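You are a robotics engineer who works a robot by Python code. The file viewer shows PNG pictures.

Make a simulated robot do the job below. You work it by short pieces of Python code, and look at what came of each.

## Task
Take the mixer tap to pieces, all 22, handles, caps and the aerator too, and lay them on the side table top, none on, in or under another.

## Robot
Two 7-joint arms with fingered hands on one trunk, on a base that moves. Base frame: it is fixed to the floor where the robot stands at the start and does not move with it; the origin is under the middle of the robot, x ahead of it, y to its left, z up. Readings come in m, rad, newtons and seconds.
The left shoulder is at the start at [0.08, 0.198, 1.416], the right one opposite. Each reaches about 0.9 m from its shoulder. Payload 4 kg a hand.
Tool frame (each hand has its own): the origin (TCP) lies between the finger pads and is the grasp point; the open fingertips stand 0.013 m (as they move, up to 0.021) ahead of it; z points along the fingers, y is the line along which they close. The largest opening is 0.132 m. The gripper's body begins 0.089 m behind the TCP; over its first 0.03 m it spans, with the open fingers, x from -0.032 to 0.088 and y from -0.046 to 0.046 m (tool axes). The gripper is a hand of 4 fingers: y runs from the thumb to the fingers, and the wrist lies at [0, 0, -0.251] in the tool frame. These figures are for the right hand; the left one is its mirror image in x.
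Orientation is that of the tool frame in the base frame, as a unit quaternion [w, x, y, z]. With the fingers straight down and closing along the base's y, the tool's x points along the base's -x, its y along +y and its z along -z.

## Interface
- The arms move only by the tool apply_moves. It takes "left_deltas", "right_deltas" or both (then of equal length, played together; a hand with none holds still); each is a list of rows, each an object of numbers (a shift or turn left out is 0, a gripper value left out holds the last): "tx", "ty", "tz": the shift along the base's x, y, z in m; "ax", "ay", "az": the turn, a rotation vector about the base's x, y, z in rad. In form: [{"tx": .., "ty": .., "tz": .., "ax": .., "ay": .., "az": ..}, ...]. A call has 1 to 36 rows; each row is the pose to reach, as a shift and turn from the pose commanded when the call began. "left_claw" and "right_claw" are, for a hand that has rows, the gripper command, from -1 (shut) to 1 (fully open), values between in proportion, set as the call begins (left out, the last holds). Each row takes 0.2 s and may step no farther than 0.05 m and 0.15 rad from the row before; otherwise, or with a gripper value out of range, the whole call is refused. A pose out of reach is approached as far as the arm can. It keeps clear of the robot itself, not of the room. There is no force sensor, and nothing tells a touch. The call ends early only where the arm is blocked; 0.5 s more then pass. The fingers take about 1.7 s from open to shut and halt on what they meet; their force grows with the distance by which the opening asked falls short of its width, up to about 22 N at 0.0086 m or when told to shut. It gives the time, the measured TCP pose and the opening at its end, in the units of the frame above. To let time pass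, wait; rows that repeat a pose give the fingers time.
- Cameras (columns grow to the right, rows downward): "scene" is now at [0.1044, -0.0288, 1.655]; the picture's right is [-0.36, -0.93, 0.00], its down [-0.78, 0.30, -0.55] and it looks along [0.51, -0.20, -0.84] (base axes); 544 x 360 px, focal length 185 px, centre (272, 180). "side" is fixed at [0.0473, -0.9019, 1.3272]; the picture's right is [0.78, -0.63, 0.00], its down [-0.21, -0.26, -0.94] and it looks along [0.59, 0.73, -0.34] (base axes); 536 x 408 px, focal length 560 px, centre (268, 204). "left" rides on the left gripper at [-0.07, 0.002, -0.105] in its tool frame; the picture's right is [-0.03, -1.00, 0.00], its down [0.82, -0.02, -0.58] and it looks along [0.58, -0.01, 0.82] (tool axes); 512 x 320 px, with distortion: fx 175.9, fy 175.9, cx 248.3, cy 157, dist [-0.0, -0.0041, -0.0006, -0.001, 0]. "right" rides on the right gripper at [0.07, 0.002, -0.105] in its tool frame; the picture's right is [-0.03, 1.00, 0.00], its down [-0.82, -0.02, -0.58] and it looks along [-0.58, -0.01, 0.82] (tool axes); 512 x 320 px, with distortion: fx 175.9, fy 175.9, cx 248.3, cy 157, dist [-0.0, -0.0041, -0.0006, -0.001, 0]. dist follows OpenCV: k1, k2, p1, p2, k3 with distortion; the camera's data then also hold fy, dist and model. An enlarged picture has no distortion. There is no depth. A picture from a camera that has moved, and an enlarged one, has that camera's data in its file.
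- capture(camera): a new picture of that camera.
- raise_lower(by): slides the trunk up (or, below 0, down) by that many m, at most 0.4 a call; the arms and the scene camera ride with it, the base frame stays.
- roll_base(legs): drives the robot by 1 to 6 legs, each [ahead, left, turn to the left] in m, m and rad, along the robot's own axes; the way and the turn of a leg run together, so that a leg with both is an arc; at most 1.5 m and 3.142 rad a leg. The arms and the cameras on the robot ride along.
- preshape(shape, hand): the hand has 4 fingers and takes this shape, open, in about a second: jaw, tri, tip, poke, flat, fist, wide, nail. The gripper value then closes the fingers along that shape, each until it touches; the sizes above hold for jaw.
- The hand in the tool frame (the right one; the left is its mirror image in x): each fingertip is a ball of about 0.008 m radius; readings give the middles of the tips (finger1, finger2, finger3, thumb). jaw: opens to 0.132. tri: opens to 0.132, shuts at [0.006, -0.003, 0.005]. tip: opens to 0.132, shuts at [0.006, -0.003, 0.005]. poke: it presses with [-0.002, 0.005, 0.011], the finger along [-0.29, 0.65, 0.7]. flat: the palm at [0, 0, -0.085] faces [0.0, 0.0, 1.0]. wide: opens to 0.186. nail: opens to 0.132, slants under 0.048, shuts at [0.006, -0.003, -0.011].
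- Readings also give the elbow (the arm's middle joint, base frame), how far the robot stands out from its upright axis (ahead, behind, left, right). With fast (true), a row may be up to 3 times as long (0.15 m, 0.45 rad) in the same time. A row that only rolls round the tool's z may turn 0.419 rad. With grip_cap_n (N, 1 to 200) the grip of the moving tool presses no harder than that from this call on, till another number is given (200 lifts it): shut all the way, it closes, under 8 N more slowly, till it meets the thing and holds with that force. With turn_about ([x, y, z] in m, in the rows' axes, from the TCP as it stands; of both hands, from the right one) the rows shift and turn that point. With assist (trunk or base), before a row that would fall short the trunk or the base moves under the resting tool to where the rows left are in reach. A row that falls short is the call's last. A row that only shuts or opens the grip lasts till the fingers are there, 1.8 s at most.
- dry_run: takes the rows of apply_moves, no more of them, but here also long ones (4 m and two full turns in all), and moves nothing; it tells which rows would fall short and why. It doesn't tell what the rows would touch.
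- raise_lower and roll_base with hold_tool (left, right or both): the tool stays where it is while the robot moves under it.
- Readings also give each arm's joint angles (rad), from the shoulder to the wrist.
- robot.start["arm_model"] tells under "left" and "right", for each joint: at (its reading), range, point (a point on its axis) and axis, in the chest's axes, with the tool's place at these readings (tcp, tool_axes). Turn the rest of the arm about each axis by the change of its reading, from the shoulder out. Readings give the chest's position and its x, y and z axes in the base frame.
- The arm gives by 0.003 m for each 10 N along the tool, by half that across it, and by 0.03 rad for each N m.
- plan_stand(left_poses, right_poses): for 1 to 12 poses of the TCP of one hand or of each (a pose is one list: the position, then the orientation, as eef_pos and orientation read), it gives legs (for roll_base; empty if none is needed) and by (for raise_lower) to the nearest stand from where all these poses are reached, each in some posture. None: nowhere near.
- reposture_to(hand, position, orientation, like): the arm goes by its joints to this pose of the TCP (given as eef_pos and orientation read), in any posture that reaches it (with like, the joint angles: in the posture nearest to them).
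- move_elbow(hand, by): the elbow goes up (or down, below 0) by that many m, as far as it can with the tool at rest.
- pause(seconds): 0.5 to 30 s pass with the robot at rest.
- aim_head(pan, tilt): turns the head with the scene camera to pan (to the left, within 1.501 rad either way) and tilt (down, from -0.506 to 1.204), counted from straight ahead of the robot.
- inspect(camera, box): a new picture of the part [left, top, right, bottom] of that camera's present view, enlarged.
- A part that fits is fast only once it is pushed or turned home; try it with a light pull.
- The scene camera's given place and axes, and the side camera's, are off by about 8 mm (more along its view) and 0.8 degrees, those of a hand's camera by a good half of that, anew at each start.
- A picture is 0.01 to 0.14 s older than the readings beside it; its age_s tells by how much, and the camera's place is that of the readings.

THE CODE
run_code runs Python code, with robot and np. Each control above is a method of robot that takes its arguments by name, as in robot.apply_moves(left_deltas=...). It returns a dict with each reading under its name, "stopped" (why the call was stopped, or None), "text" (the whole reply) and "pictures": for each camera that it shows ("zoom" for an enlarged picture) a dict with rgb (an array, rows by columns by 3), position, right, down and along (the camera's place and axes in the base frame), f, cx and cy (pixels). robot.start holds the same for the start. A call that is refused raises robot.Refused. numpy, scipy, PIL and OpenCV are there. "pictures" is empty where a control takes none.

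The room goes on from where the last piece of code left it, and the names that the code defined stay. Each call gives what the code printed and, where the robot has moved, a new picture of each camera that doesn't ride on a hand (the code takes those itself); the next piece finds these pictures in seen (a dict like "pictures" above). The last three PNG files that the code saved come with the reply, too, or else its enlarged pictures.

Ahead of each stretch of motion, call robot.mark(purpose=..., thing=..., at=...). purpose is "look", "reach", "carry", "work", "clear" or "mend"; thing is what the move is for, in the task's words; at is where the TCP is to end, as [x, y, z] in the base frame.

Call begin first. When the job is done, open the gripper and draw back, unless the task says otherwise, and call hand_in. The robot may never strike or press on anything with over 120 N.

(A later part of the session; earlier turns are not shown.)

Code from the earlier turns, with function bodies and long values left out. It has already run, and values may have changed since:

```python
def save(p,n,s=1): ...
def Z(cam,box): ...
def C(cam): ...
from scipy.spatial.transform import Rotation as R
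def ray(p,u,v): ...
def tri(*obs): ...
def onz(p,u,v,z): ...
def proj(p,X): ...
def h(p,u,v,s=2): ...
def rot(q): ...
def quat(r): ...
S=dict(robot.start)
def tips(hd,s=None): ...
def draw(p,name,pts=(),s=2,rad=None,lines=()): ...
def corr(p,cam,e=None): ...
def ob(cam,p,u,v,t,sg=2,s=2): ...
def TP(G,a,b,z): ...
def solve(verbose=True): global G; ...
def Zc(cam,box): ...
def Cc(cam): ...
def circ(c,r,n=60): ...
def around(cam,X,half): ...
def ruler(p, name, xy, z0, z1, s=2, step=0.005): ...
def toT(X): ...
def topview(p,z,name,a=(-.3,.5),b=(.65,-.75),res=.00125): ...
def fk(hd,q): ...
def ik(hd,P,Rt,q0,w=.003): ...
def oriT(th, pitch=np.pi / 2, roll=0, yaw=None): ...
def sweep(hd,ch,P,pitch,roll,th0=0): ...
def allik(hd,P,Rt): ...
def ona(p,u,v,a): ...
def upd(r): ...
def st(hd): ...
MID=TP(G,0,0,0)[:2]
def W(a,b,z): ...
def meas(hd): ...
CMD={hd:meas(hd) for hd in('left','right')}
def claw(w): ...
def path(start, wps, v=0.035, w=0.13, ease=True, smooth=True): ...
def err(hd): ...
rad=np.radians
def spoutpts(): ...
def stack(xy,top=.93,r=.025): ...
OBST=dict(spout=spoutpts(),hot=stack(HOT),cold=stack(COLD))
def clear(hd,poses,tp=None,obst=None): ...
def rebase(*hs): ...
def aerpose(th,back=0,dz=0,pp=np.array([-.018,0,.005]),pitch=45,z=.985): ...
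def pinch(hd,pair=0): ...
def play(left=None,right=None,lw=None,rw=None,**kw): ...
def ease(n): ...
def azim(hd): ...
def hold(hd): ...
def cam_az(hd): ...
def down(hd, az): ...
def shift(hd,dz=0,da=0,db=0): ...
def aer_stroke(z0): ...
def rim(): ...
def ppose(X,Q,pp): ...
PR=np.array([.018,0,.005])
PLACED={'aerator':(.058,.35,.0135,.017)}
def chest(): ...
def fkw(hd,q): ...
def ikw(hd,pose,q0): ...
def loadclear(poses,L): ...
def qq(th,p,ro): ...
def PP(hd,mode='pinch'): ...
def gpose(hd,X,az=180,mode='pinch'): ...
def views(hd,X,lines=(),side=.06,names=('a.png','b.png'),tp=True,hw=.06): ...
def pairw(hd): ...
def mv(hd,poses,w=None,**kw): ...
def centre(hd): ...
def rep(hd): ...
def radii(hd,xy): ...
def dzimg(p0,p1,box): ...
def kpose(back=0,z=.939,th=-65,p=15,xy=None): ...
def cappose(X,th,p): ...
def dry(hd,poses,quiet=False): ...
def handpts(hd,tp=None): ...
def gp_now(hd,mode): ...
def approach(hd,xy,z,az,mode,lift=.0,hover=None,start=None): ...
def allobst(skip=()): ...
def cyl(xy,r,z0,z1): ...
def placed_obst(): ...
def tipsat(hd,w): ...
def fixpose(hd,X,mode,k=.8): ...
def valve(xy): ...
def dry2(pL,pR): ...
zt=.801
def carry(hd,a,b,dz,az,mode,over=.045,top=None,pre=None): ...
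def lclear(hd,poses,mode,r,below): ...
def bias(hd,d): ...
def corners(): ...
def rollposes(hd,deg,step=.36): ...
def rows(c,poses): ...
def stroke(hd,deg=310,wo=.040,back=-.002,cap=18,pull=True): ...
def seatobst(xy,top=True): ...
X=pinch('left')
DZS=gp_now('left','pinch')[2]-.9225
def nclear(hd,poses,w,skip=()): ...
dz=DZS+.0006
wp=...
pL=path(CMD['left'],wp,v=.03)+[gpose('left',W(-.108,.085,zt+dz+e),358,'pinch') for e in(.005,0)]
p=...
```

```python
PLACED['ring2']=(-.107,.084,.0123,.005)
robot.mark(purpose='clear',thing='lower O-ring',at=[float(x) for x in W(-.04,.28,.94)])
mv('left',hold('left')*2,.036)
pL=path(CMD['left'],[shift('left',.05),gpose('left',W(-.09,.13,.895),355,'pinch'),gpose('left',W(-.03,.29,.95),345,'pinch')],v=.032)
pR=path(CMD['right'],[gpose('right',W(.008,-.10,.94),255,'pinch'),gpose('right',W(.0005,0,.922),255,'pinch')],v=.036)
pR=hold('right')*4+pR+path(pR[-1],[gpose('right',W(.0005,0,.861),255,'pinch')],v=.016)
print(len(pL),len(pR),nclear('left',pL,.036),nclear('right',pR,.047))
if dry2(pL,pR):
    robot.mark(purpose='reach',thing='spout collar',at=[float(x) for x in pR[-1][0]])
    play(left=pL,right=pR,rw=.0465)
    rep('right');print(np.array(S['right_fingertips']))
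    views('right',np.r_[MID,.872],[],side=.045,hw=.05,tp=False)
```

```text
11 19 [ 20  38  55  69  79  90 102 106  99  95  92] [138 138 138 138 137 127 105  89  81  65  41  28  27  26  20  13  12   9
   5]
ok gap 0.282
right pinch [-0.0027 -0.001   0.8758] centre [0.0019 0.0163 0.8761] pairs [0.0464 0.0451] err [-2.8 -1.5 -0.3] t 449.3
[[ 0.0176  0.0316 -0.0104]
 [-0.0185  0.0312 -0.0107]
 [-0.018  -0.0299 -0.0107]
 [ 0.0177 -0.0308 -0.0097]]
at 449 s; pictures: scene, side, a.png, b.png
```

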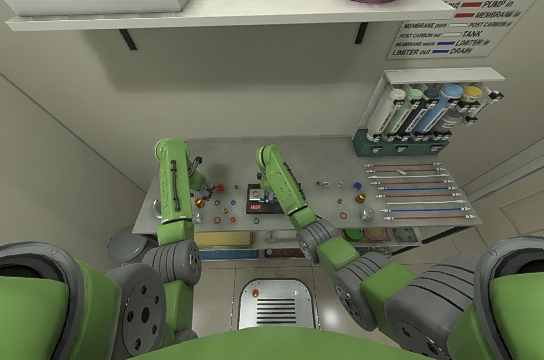

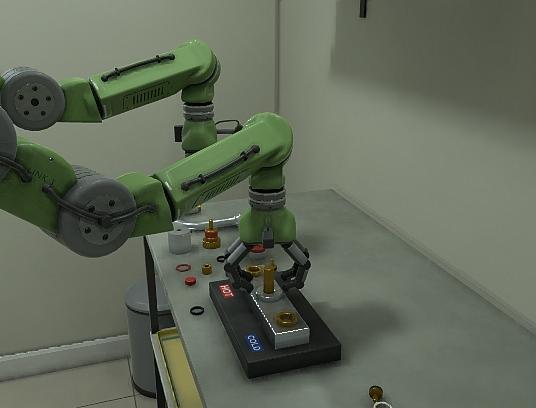

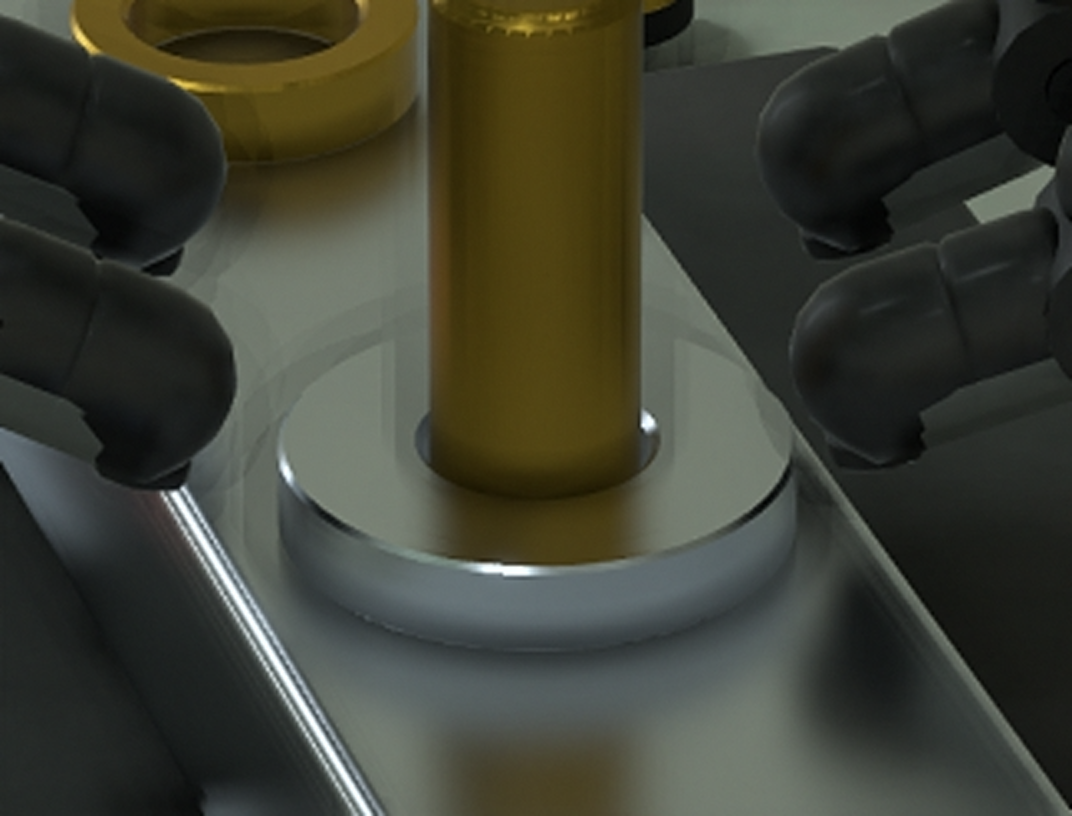

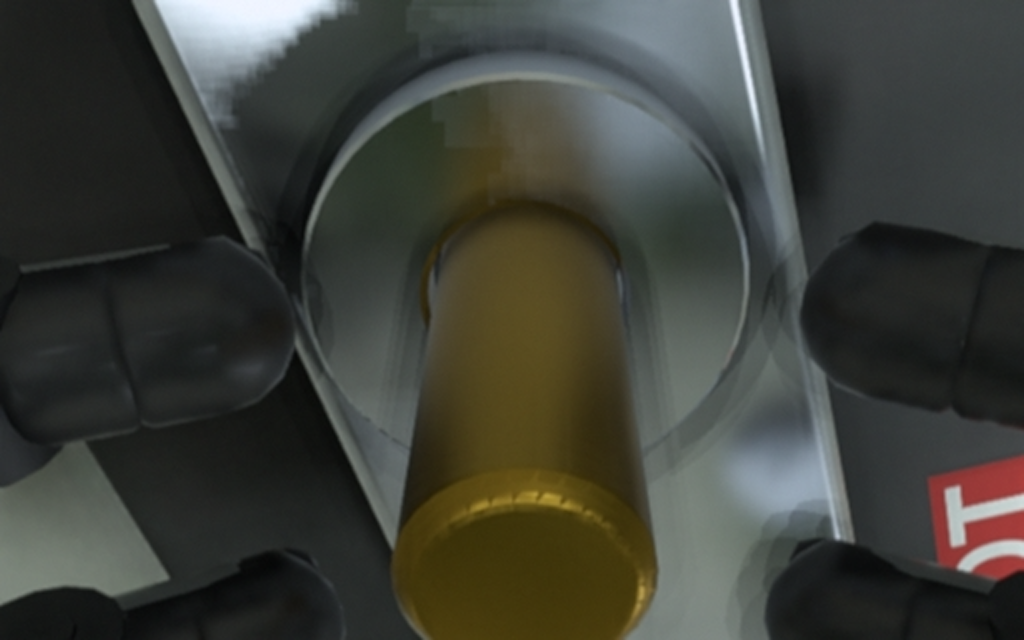

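```python
c=shift('right',-.0047,.0017,-.0008)
mv('right',[shift('right',-.002,.0017,-.0008),c,c])
rep('right')
mv('right',[c]*6,0,grip_cap_n=8)
robot.mark(purpose='carry',thing='spout collar',at=[float(x) for x in shift('right',.062)[0]])
mv('right',[shift('right',z) for z in(.002,.006,.012)])
rep('right')
views('right',np.r_[MID,.876],[],side=.045,hw=.05,tp=False);None
```

```text
right pinch [-0.      0.0003  0.8706] centre [0.0046 0.0176 0.8709] pairs [0.0464 0.0451] err [-1.8  0.6 -0.8] t 450.0
right pinch [ 0.0073 -0.0028  0.8834] centre [0.0087 0.0154 0.883 ] pairs [ 0.031  -0.0025] err [-1.1 -0.3 -1.3] t 453.6
at 455 s; pictures: scene, side, a.png, b.png
```

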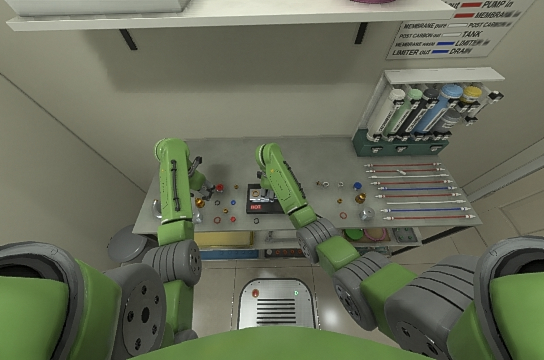

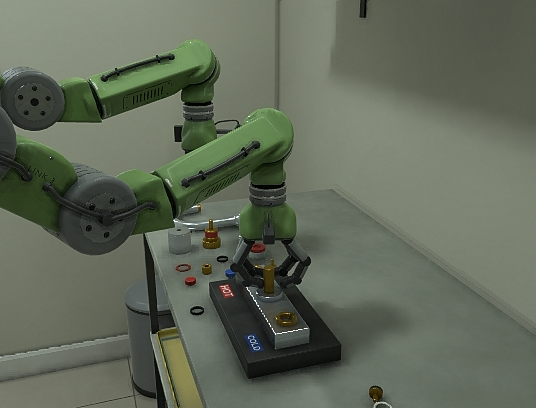

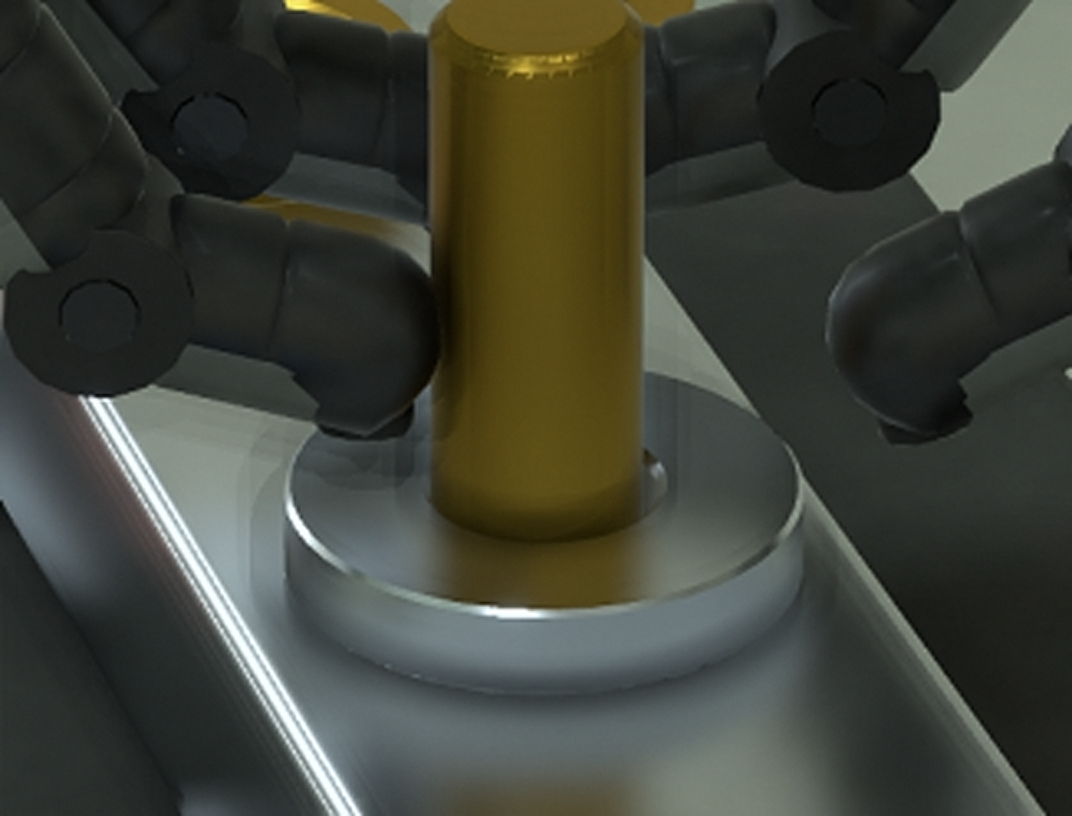

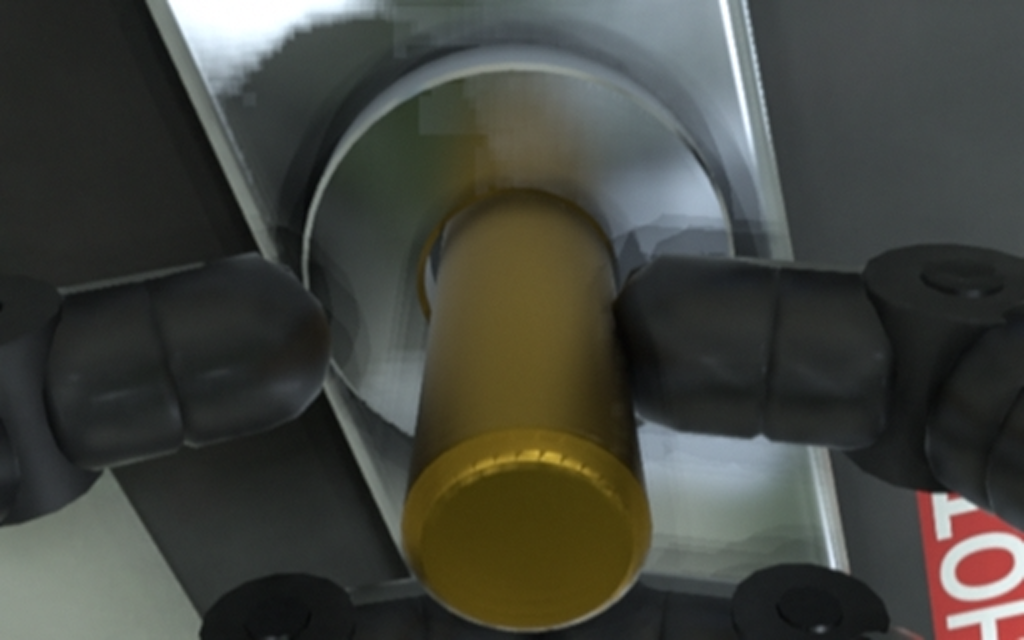

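```python
robot.mark(purpose='mend',thing='spout collar',at=[float(x) for x in shift('right',-.0108)[0]])
mv('right',hold('right')*3,.0445)
mv('right',[shift('right',z) for z in(-.005,-.009,-.0108)])
rep('right');print(np.array(S['right_fingertips']))
views('right',np.r_[MID,.872],[],side=.045,hw=.05,tp=False);None
```

```text
right pinch [ 0.0017 -0.0009  0.8741] centre [0.0064 0.0163 0.8735] pairs [0.0442 0.045 ] err [-0.4 -0.4  0.8] t 457.5
[[ 0.018   0.0302 -0.0103]
 [-0.0178  0.0306 -0.0098]
 [-0.0178 -0.0304 -0.0095]
 [ 0.0175 -0.03   -0.0113]]
at 458 s; pictures: scene, side, a.png, b.png
```

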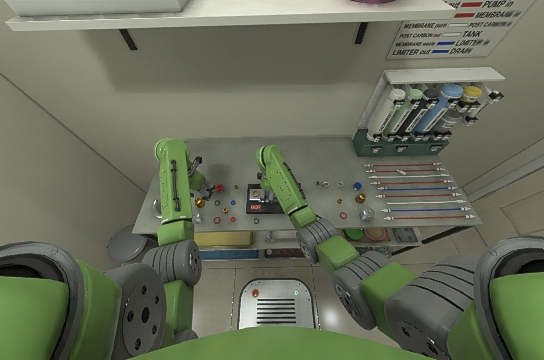

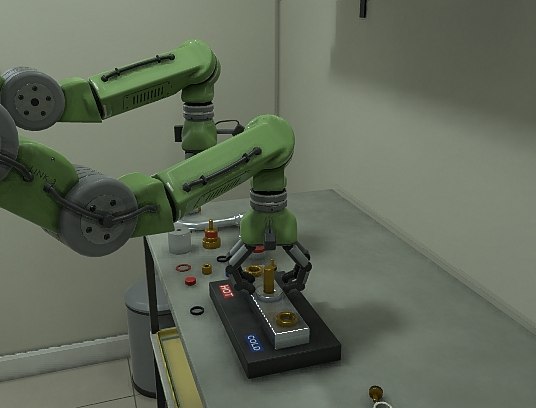

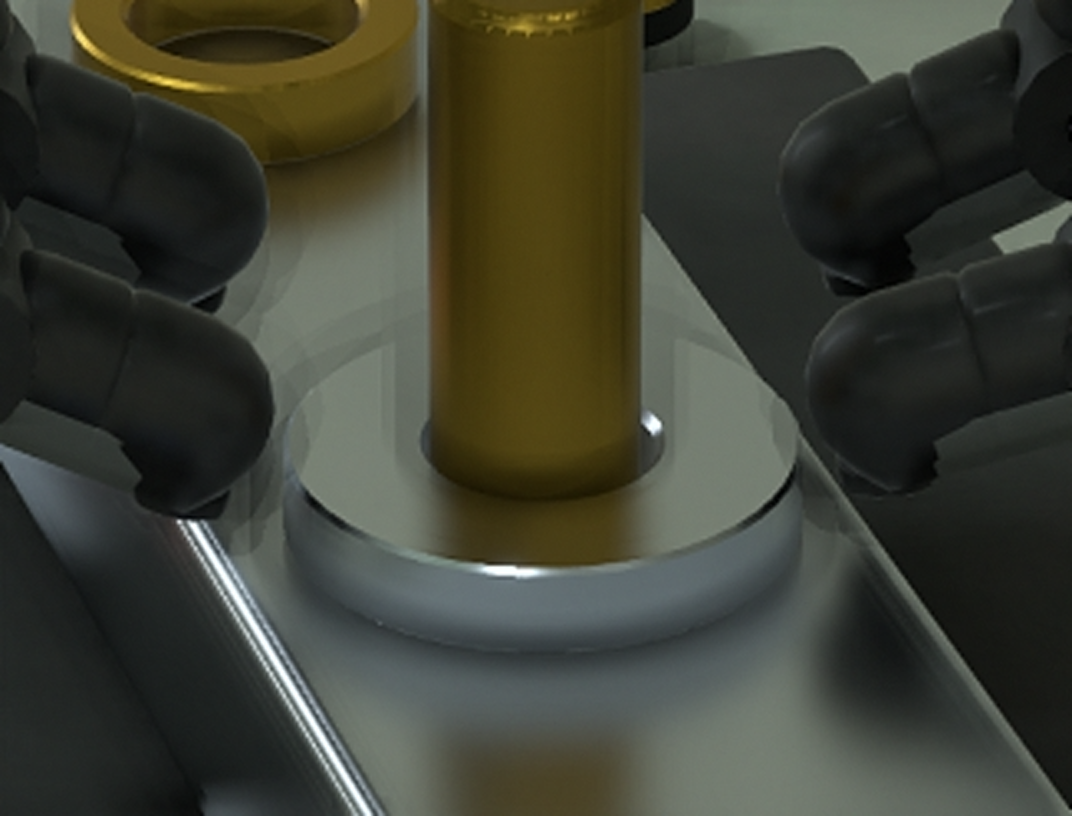

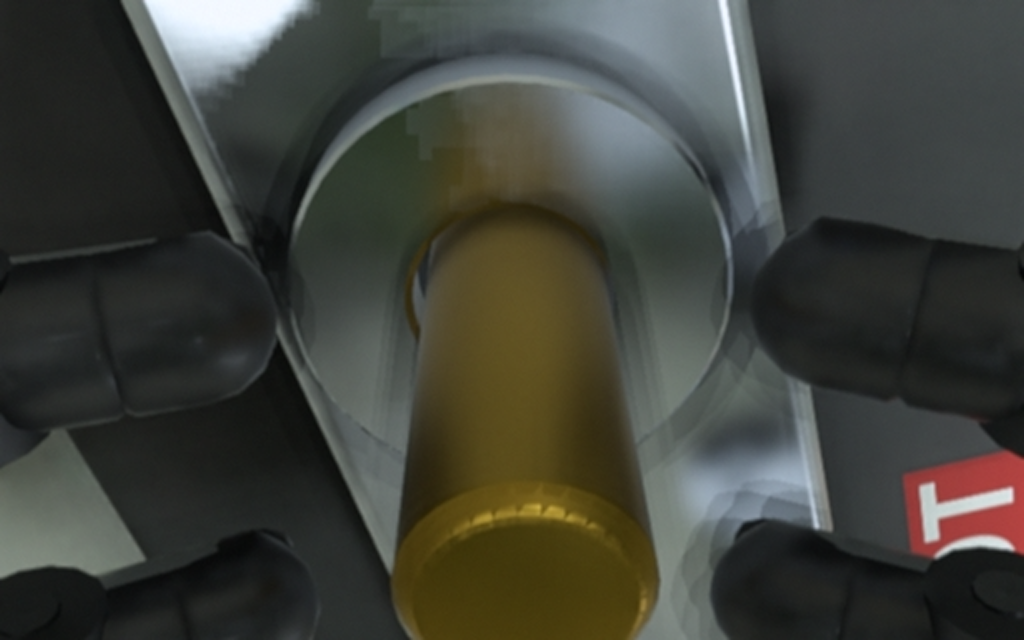

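```python
mv('right',[shift('right',-.0003)]*6,0,grip_cap_n=8)
t=np.array(S['right_fingertips']);print(t);rep('right')
if abs(t[0,1]+t[3,1])<.004 and t[0,1]<.029:
    robot.mark(purpose='carry',thing='spout collar',at=[float(x) for x in shift('right',.062)[0]])
    mv('right',[shift('right',z) for z in(.002,.006,.012)]);rep('right')
views('right',np.r_[MID,.876],[],side=.045,hw=.05,tp=False);None
```

```text
[[ 0.0174  0.0251 -0.0113]
 [-0.0183  0.0063 -0.0111]
 [-0.0178 -0.0074 -0.0116]
 [ 0.0178 -0.0308 -0.0102]]
right pinch [ 0.0042 -0.0016  0.8743] centre [0.0078 0.0159 0.8747] pairs [ 0.0399 -0.0023] err [-0.8 -0.4  1.4] t 459.6
at 460 s; pictures: scene, side, a.png, b.png
```

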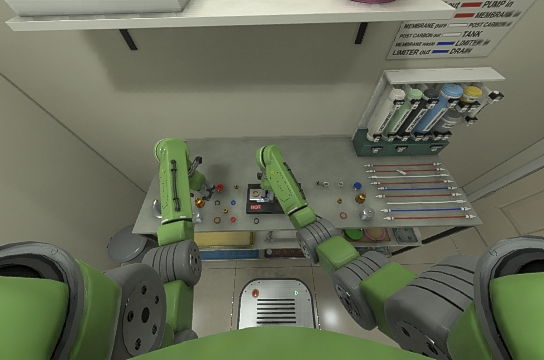

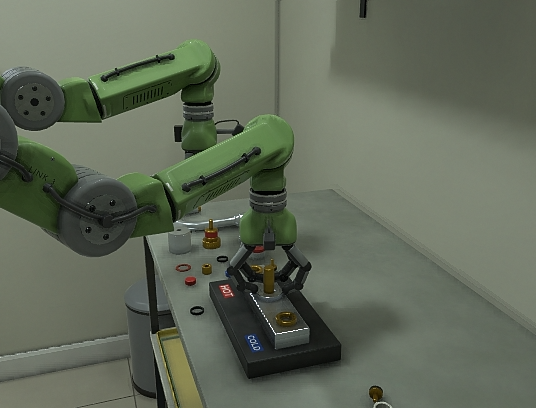

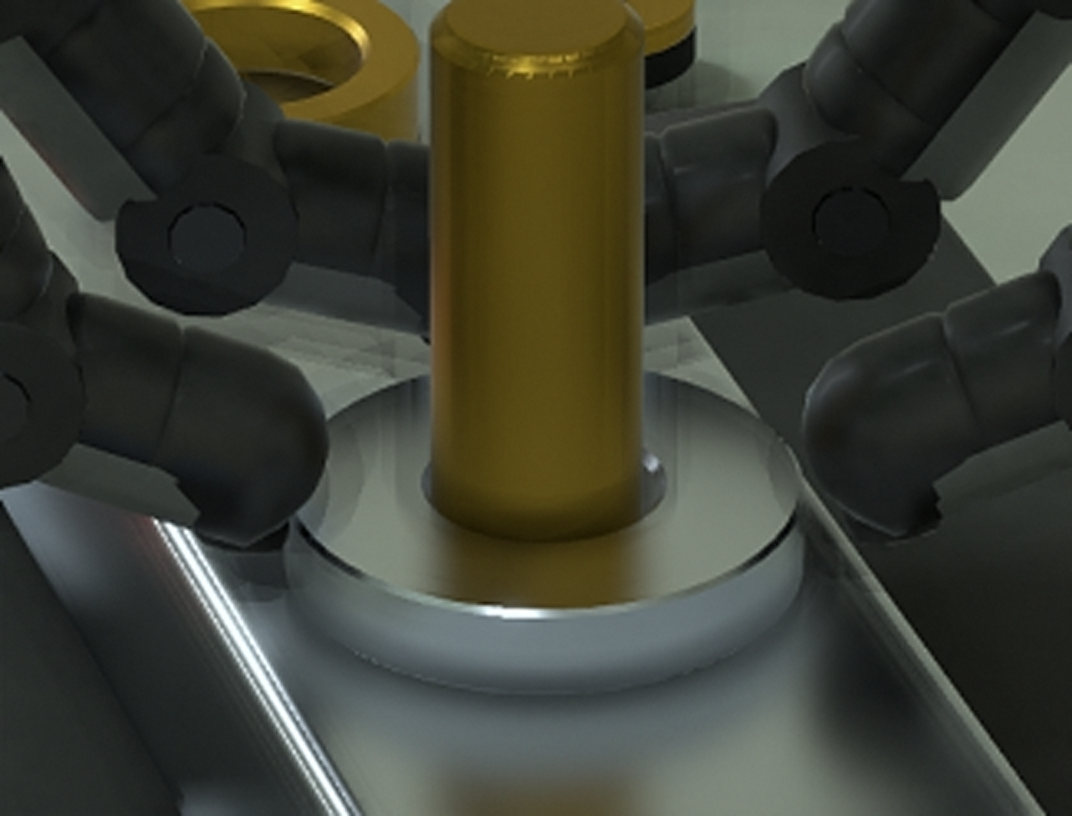

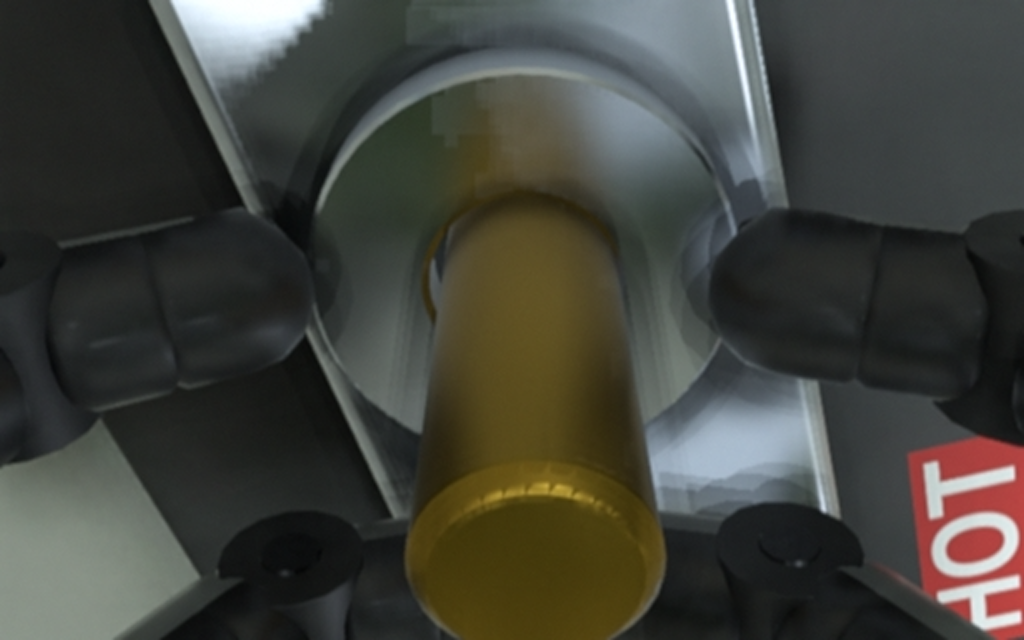

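```python
mv('right',hold('right')*4,.030,grip_cap_n=14)
t=np.array(S['right_fingertips']);print(t);rep('right')
views('right',np.r_[MID,.876],[],side=.045,hw=.05,tp=False);None
```

```text
[[ 0.0188  0.0242 -0.0105]
 [-0.0179  0.006  -0.0125]
 [-0.0182 -0.0055 -0.012 ]
 [ 0.0175 -0.0276 -0.0101]]
right pinch [ 0.0015 -0.0019  0.8739] centre [0.0054 0.0158 0.8749] pairs [ 0.0358 -0.0045] err [-2.2 -0.6  1.4] t 461.8
at 462 s; pictures: scene, side, a.png, b.png
```

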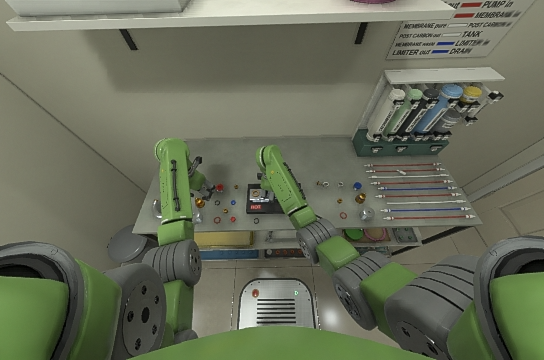

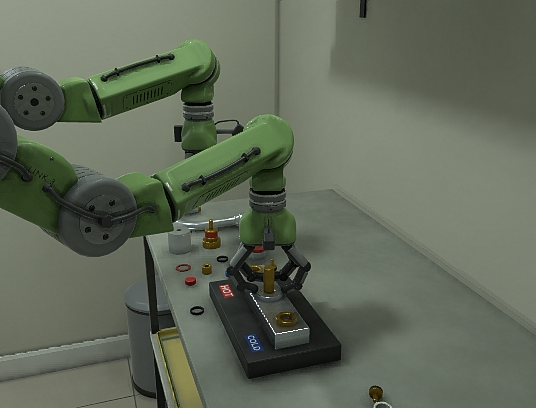

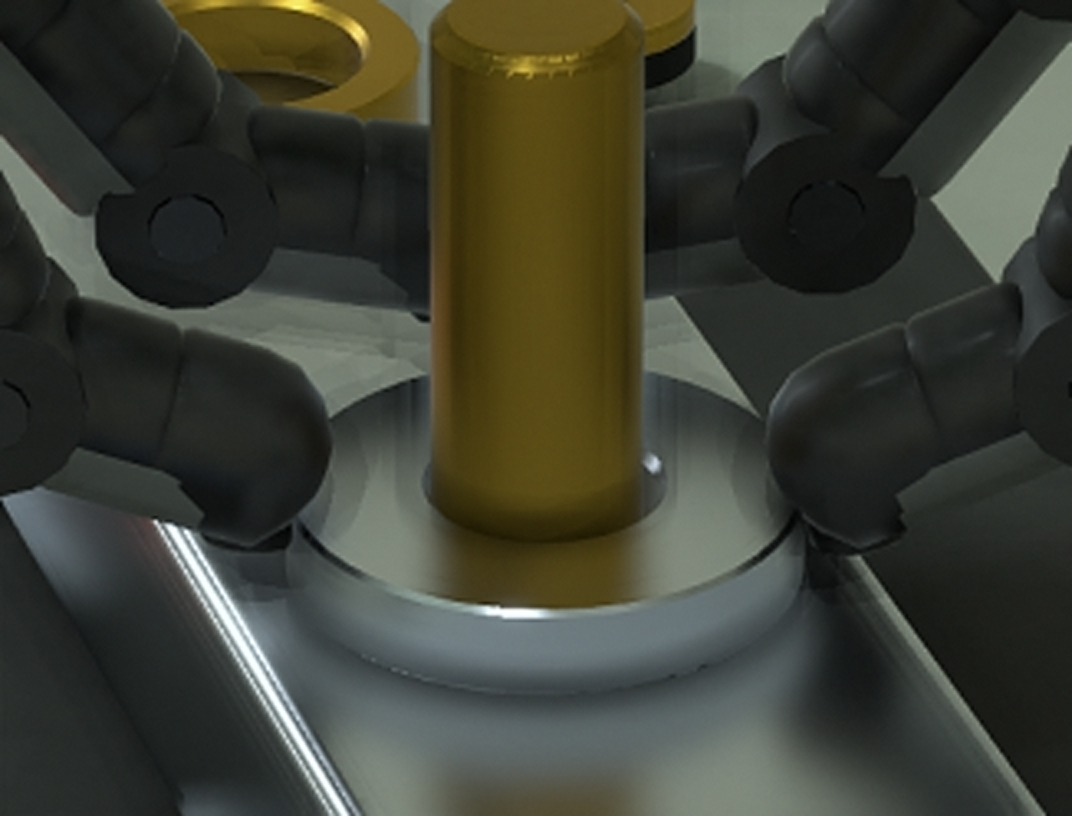

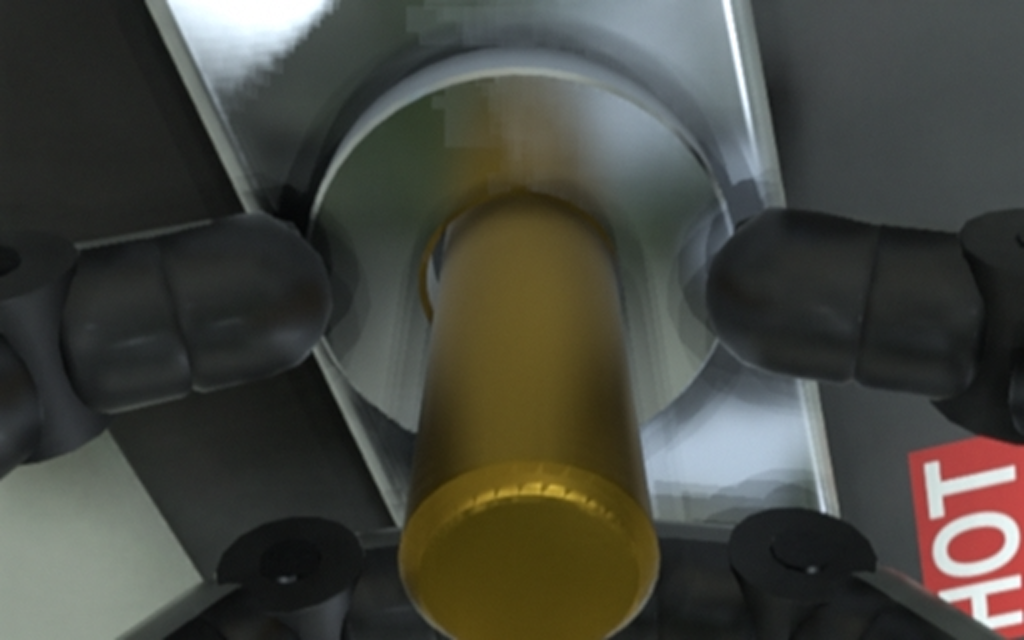

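```python
robot.mark(purpose='carry',thing='spout collar',at=[float(x) for x in shift('right',.062)[0]])
mv('right',[shift('right',z,-.001,.0003) for z in(.002,.006,.012)]);rep('right');print(np.array(S['right_fingertips']))
views('right',np.r_[MID,.876],[],side=.045,hw=.05,tp=False);None
```

```text
right pinch [ 0.0002 -0.0007  0.8858] centre [0.0045 0.0166 0.8858] pairs [0.0304 0.0281] err [-2.1 -0.1  0.6] t 462.9
[[ 0.0182  0.0221 -0.0111]
 [-0.0176  0.0217 -0.0112]
 [-0.018  -0.0224 -0.0108]
 [ 0.0175 -0.0243 -0.0109]]
at 463 s; pictures: scene, side, a.png, b.png
```

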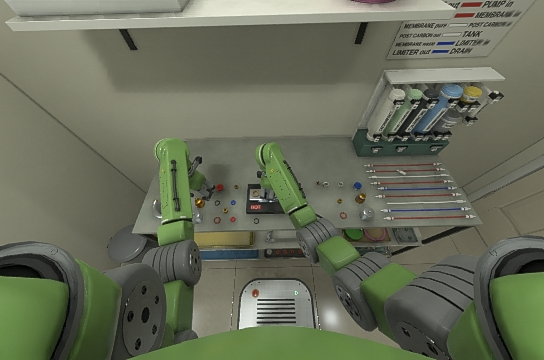

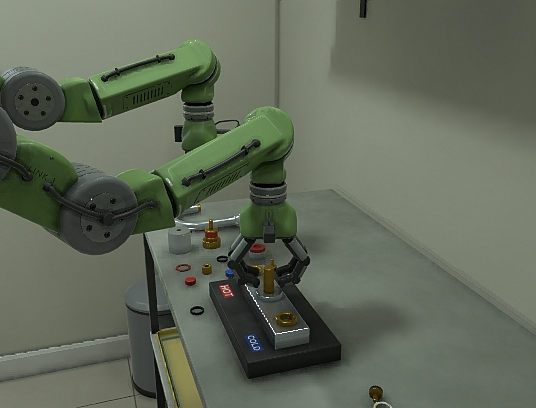

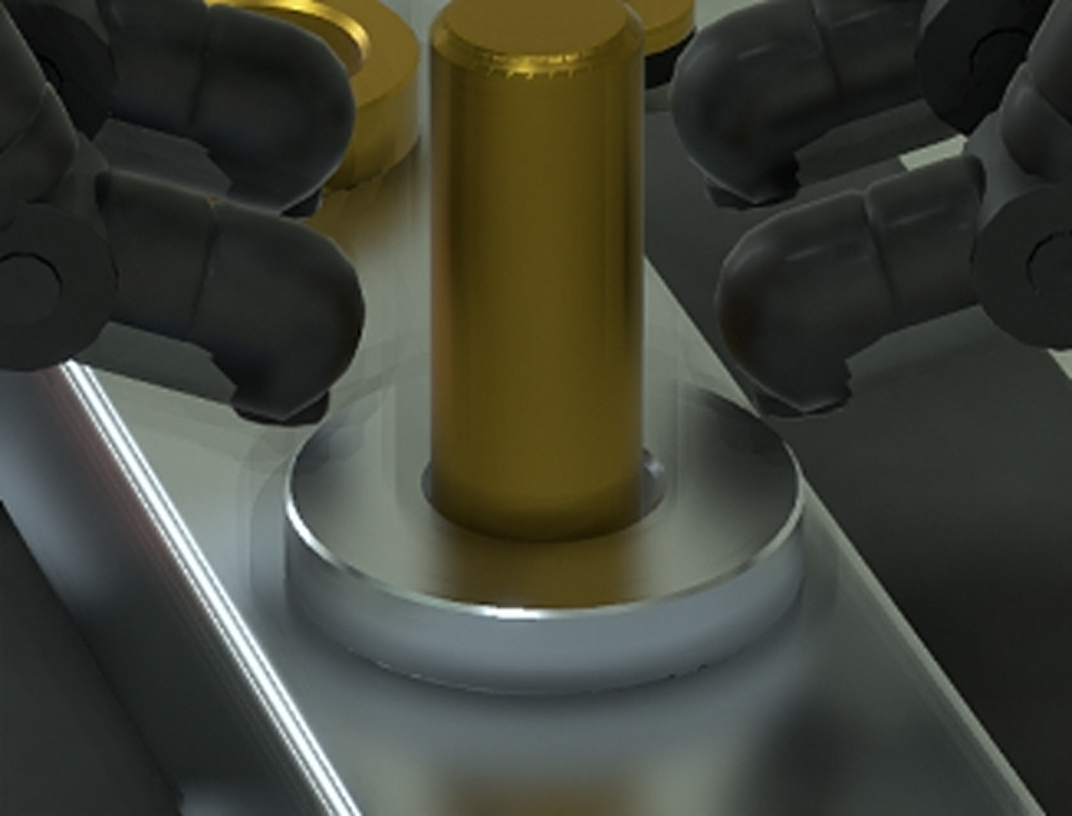

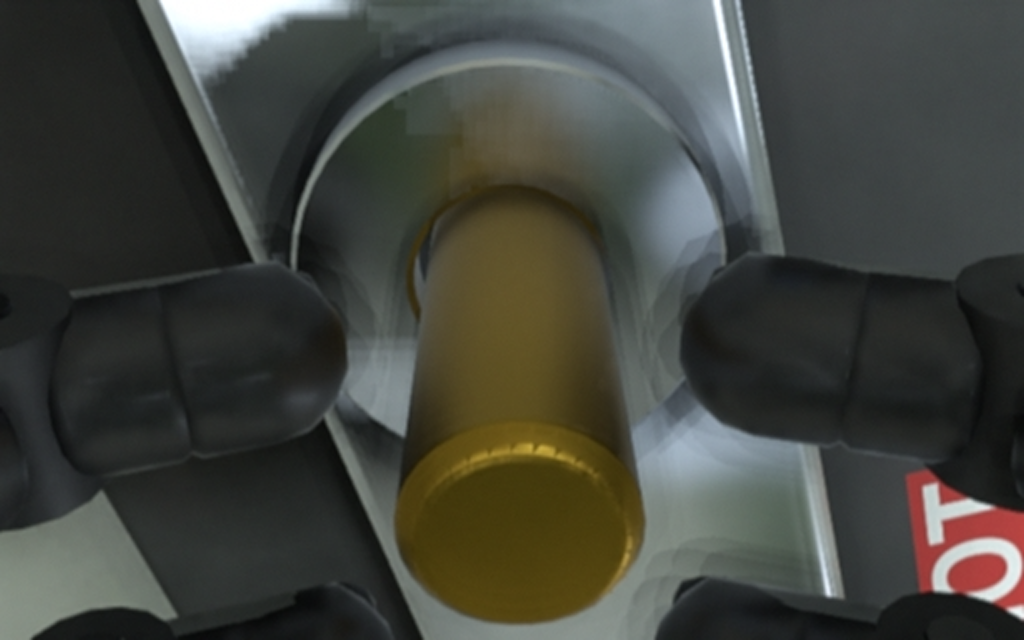

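```python
Qc=down('right',270)*R.from_rotvec([0,rad(-2.5),0])
def cp(a,b,z): return ppose(W(a,b,z),Qc,PR)
print(toT(gp_now('right','pinch')),[toT(cp(0,0,.868)[0]+Qc.apply(t)).round(4).tolist() for t in tipsat('right',.056)])
robot.mark(purpose='mend',thing='spout collar',at=[float(x) for x in cp(.002,0,.868)[0]])
pR=path(CMD['right'],[cp(.0018,0,.884)],v=.01)
if dry('right',pR):
    mv('right',pR)
    r=upd(robot.preshape(shape='jaw',hand='right'))
    mv('right',hold('right')*2+path(CMD['right'],[cp(.0018,0,.8685)],v=.004),.056,grip_cap_n=200)
    rep('right');print(np.array(S['right_fingertips']))
    views('right',np.r_[MID,.872],[],side=.05,hw=.055,tp=False)
```

```text
[ 0.0012 -0.0005  0.8692] [[-0.036, 0.0, 0.868], [-0.036, 0.036, 0.8696], [0.036, 0.036, 0.8696], [0.036, -0.0, 0.868]]
right every row is in reach
right pinch [0.0007 0.0003 0.8687] centre [0.0006 0.0184 0.8695] pairs [0.0565 0.0555] err [-1.   0.6  0.6] t 468.1
[[ 0.0183  0.0363  0.0053]
 [-0.0177  0.0361  0.0051]
 [-0.0182 -0.0354  0.0057]
 [ 0.0184 -0.0362  0.0055]]
at 468 s; pictures: scene, side, a.png, b.png
```

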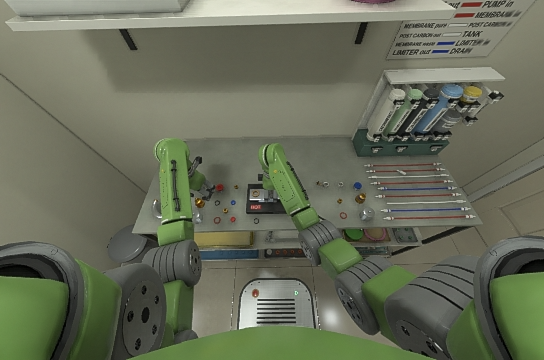

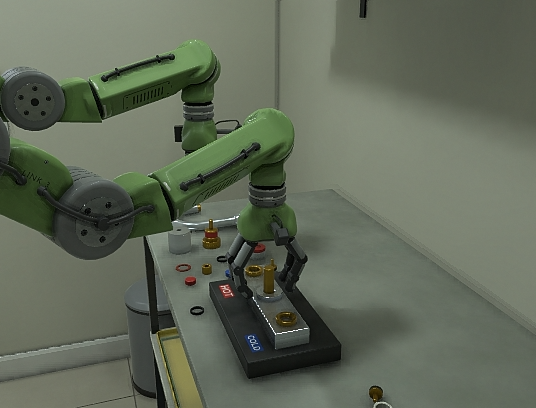

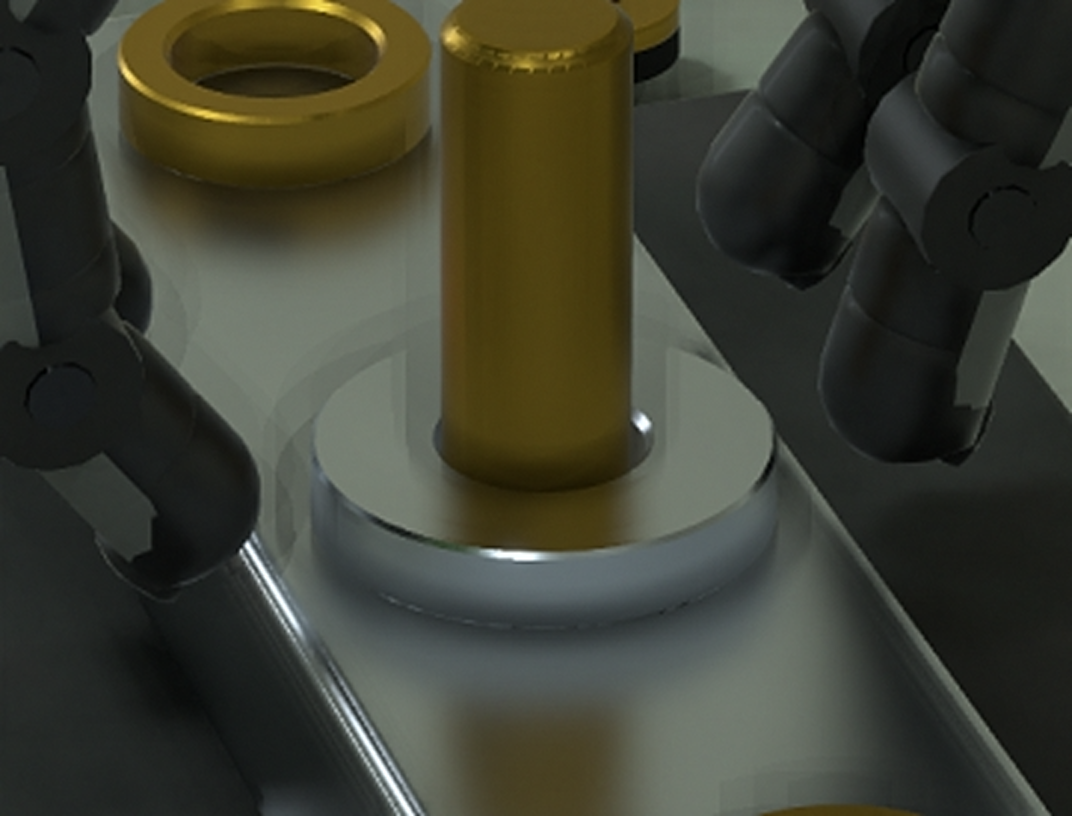

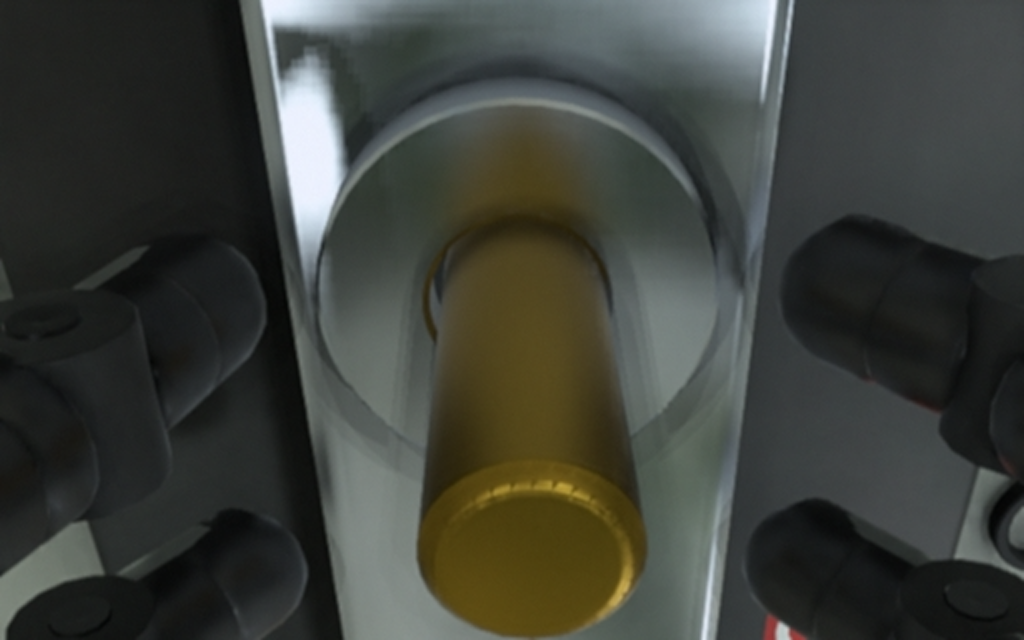

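```python
c=shift('right',-.0012,0,-.0006)
mv('right',[c]*6,.038,grip_cap_n=10)
rep('right');print(np.array(S['right_fingertips']))
views('right',np.r_[MID,.872],[],side=.05,hw=.055,tp=False,names=('c.png','x.png'))
robot.mark(purpose='carry',thing='spout collar',at=[float(x) for x in shift('right',.062)[0]])
mv('right',[shift('right',z) for z in(.002,.006,.012)]);rep('right')
views('right',np.r_[MID,.876],[],side=.05,hw=.055,tp=False);None
```

```text
right pinch [ 0.0006 -0.0006  0.8692] centre [0.0008 0.0176 0.8697] pairs [0.0418 0.0373] err [-0.6 -0.   1.4] t 469.8
[[ 0.0181  0.0294  0.0044]
 [-0.0182  0.027   0.0051]
 [-0.0187 -0.0263  0.0052]
 [ 0.0178 -0.0284  0.0047]]
right pinch [ 0.0016 -0.0022  0.8789] centre [0.0015 0.0164 0.8795] pairs [0.0371 0.036 ] err [-0.7 -0.8 -0.6] t 470.8
at 471 s; pictures: scene, side, x.png, a.png, b.png
```

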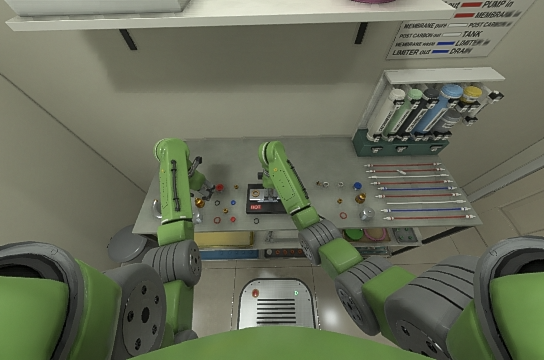

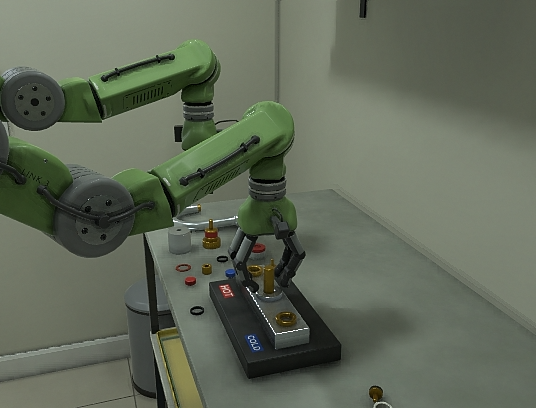

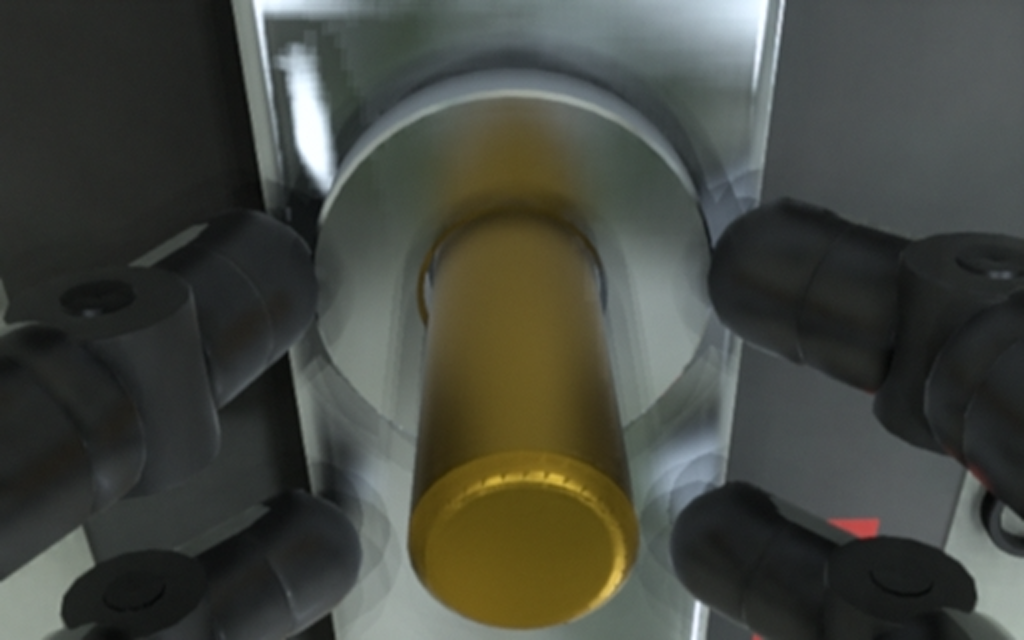

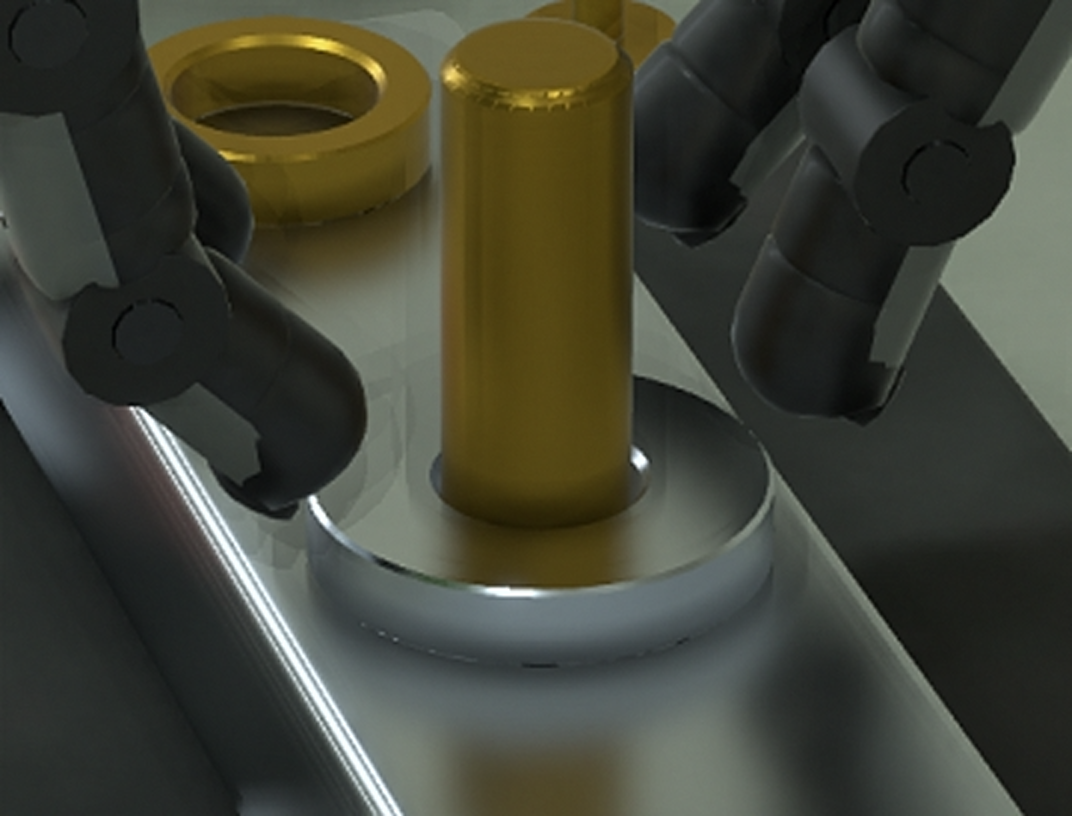

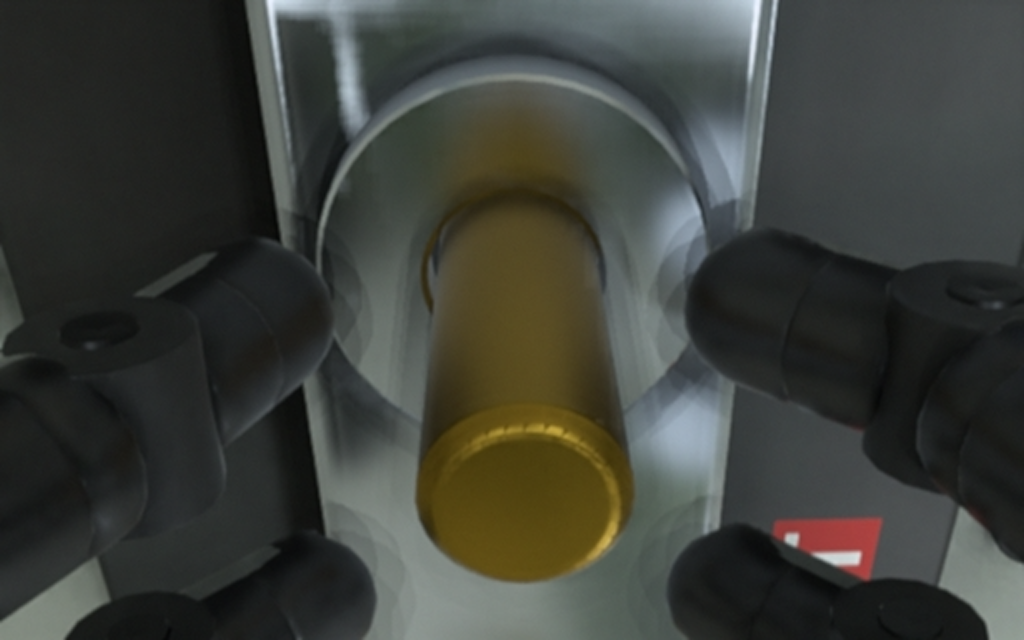

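```python
robot.mark(purpose='mend',thing='spout collar',at=[float(x) for x in gpose('right',W(.001,0,.857),240,'pinch')[0]])
r=upd(robot.preshape(shape='nail',hand='right'))
p1=path(CMD['right'],[gpose('right',W(.0015,-.0003,.874),240,'pinch')],v=.01,w=.08)
pR=p1+path(p1[-1],[gpose('right',W(.0015,-.0003,.8572),240,'pinch')],v=.005)
if dry('right',pR):
    mv('right',pR,.0455,grip_cap_n=200)
    rep('right');print(np.array(S['right_fingertips']))
    views('right',np.r_[MID,.872],[],side=.045,hw=.05,tp=False)
```

```text
right every row is in reach
right pinch [ 0.0009 -0.0016  0.8746] centre [0.01   0.0144 0.8748] pairs [0.0456 0.0458] err [-0.5 -0.5  1.8] t 474.7
[[ 0.0187  0.0304 -0.0099]
 [-0.0175  0.0308 -0.0106]
 [-0.0186 -0.031  -0.0115]
 [ 0.0188 -0.0312 -0.0111]]
at 475 s; pictures: scene, side, a.png, b.png
```

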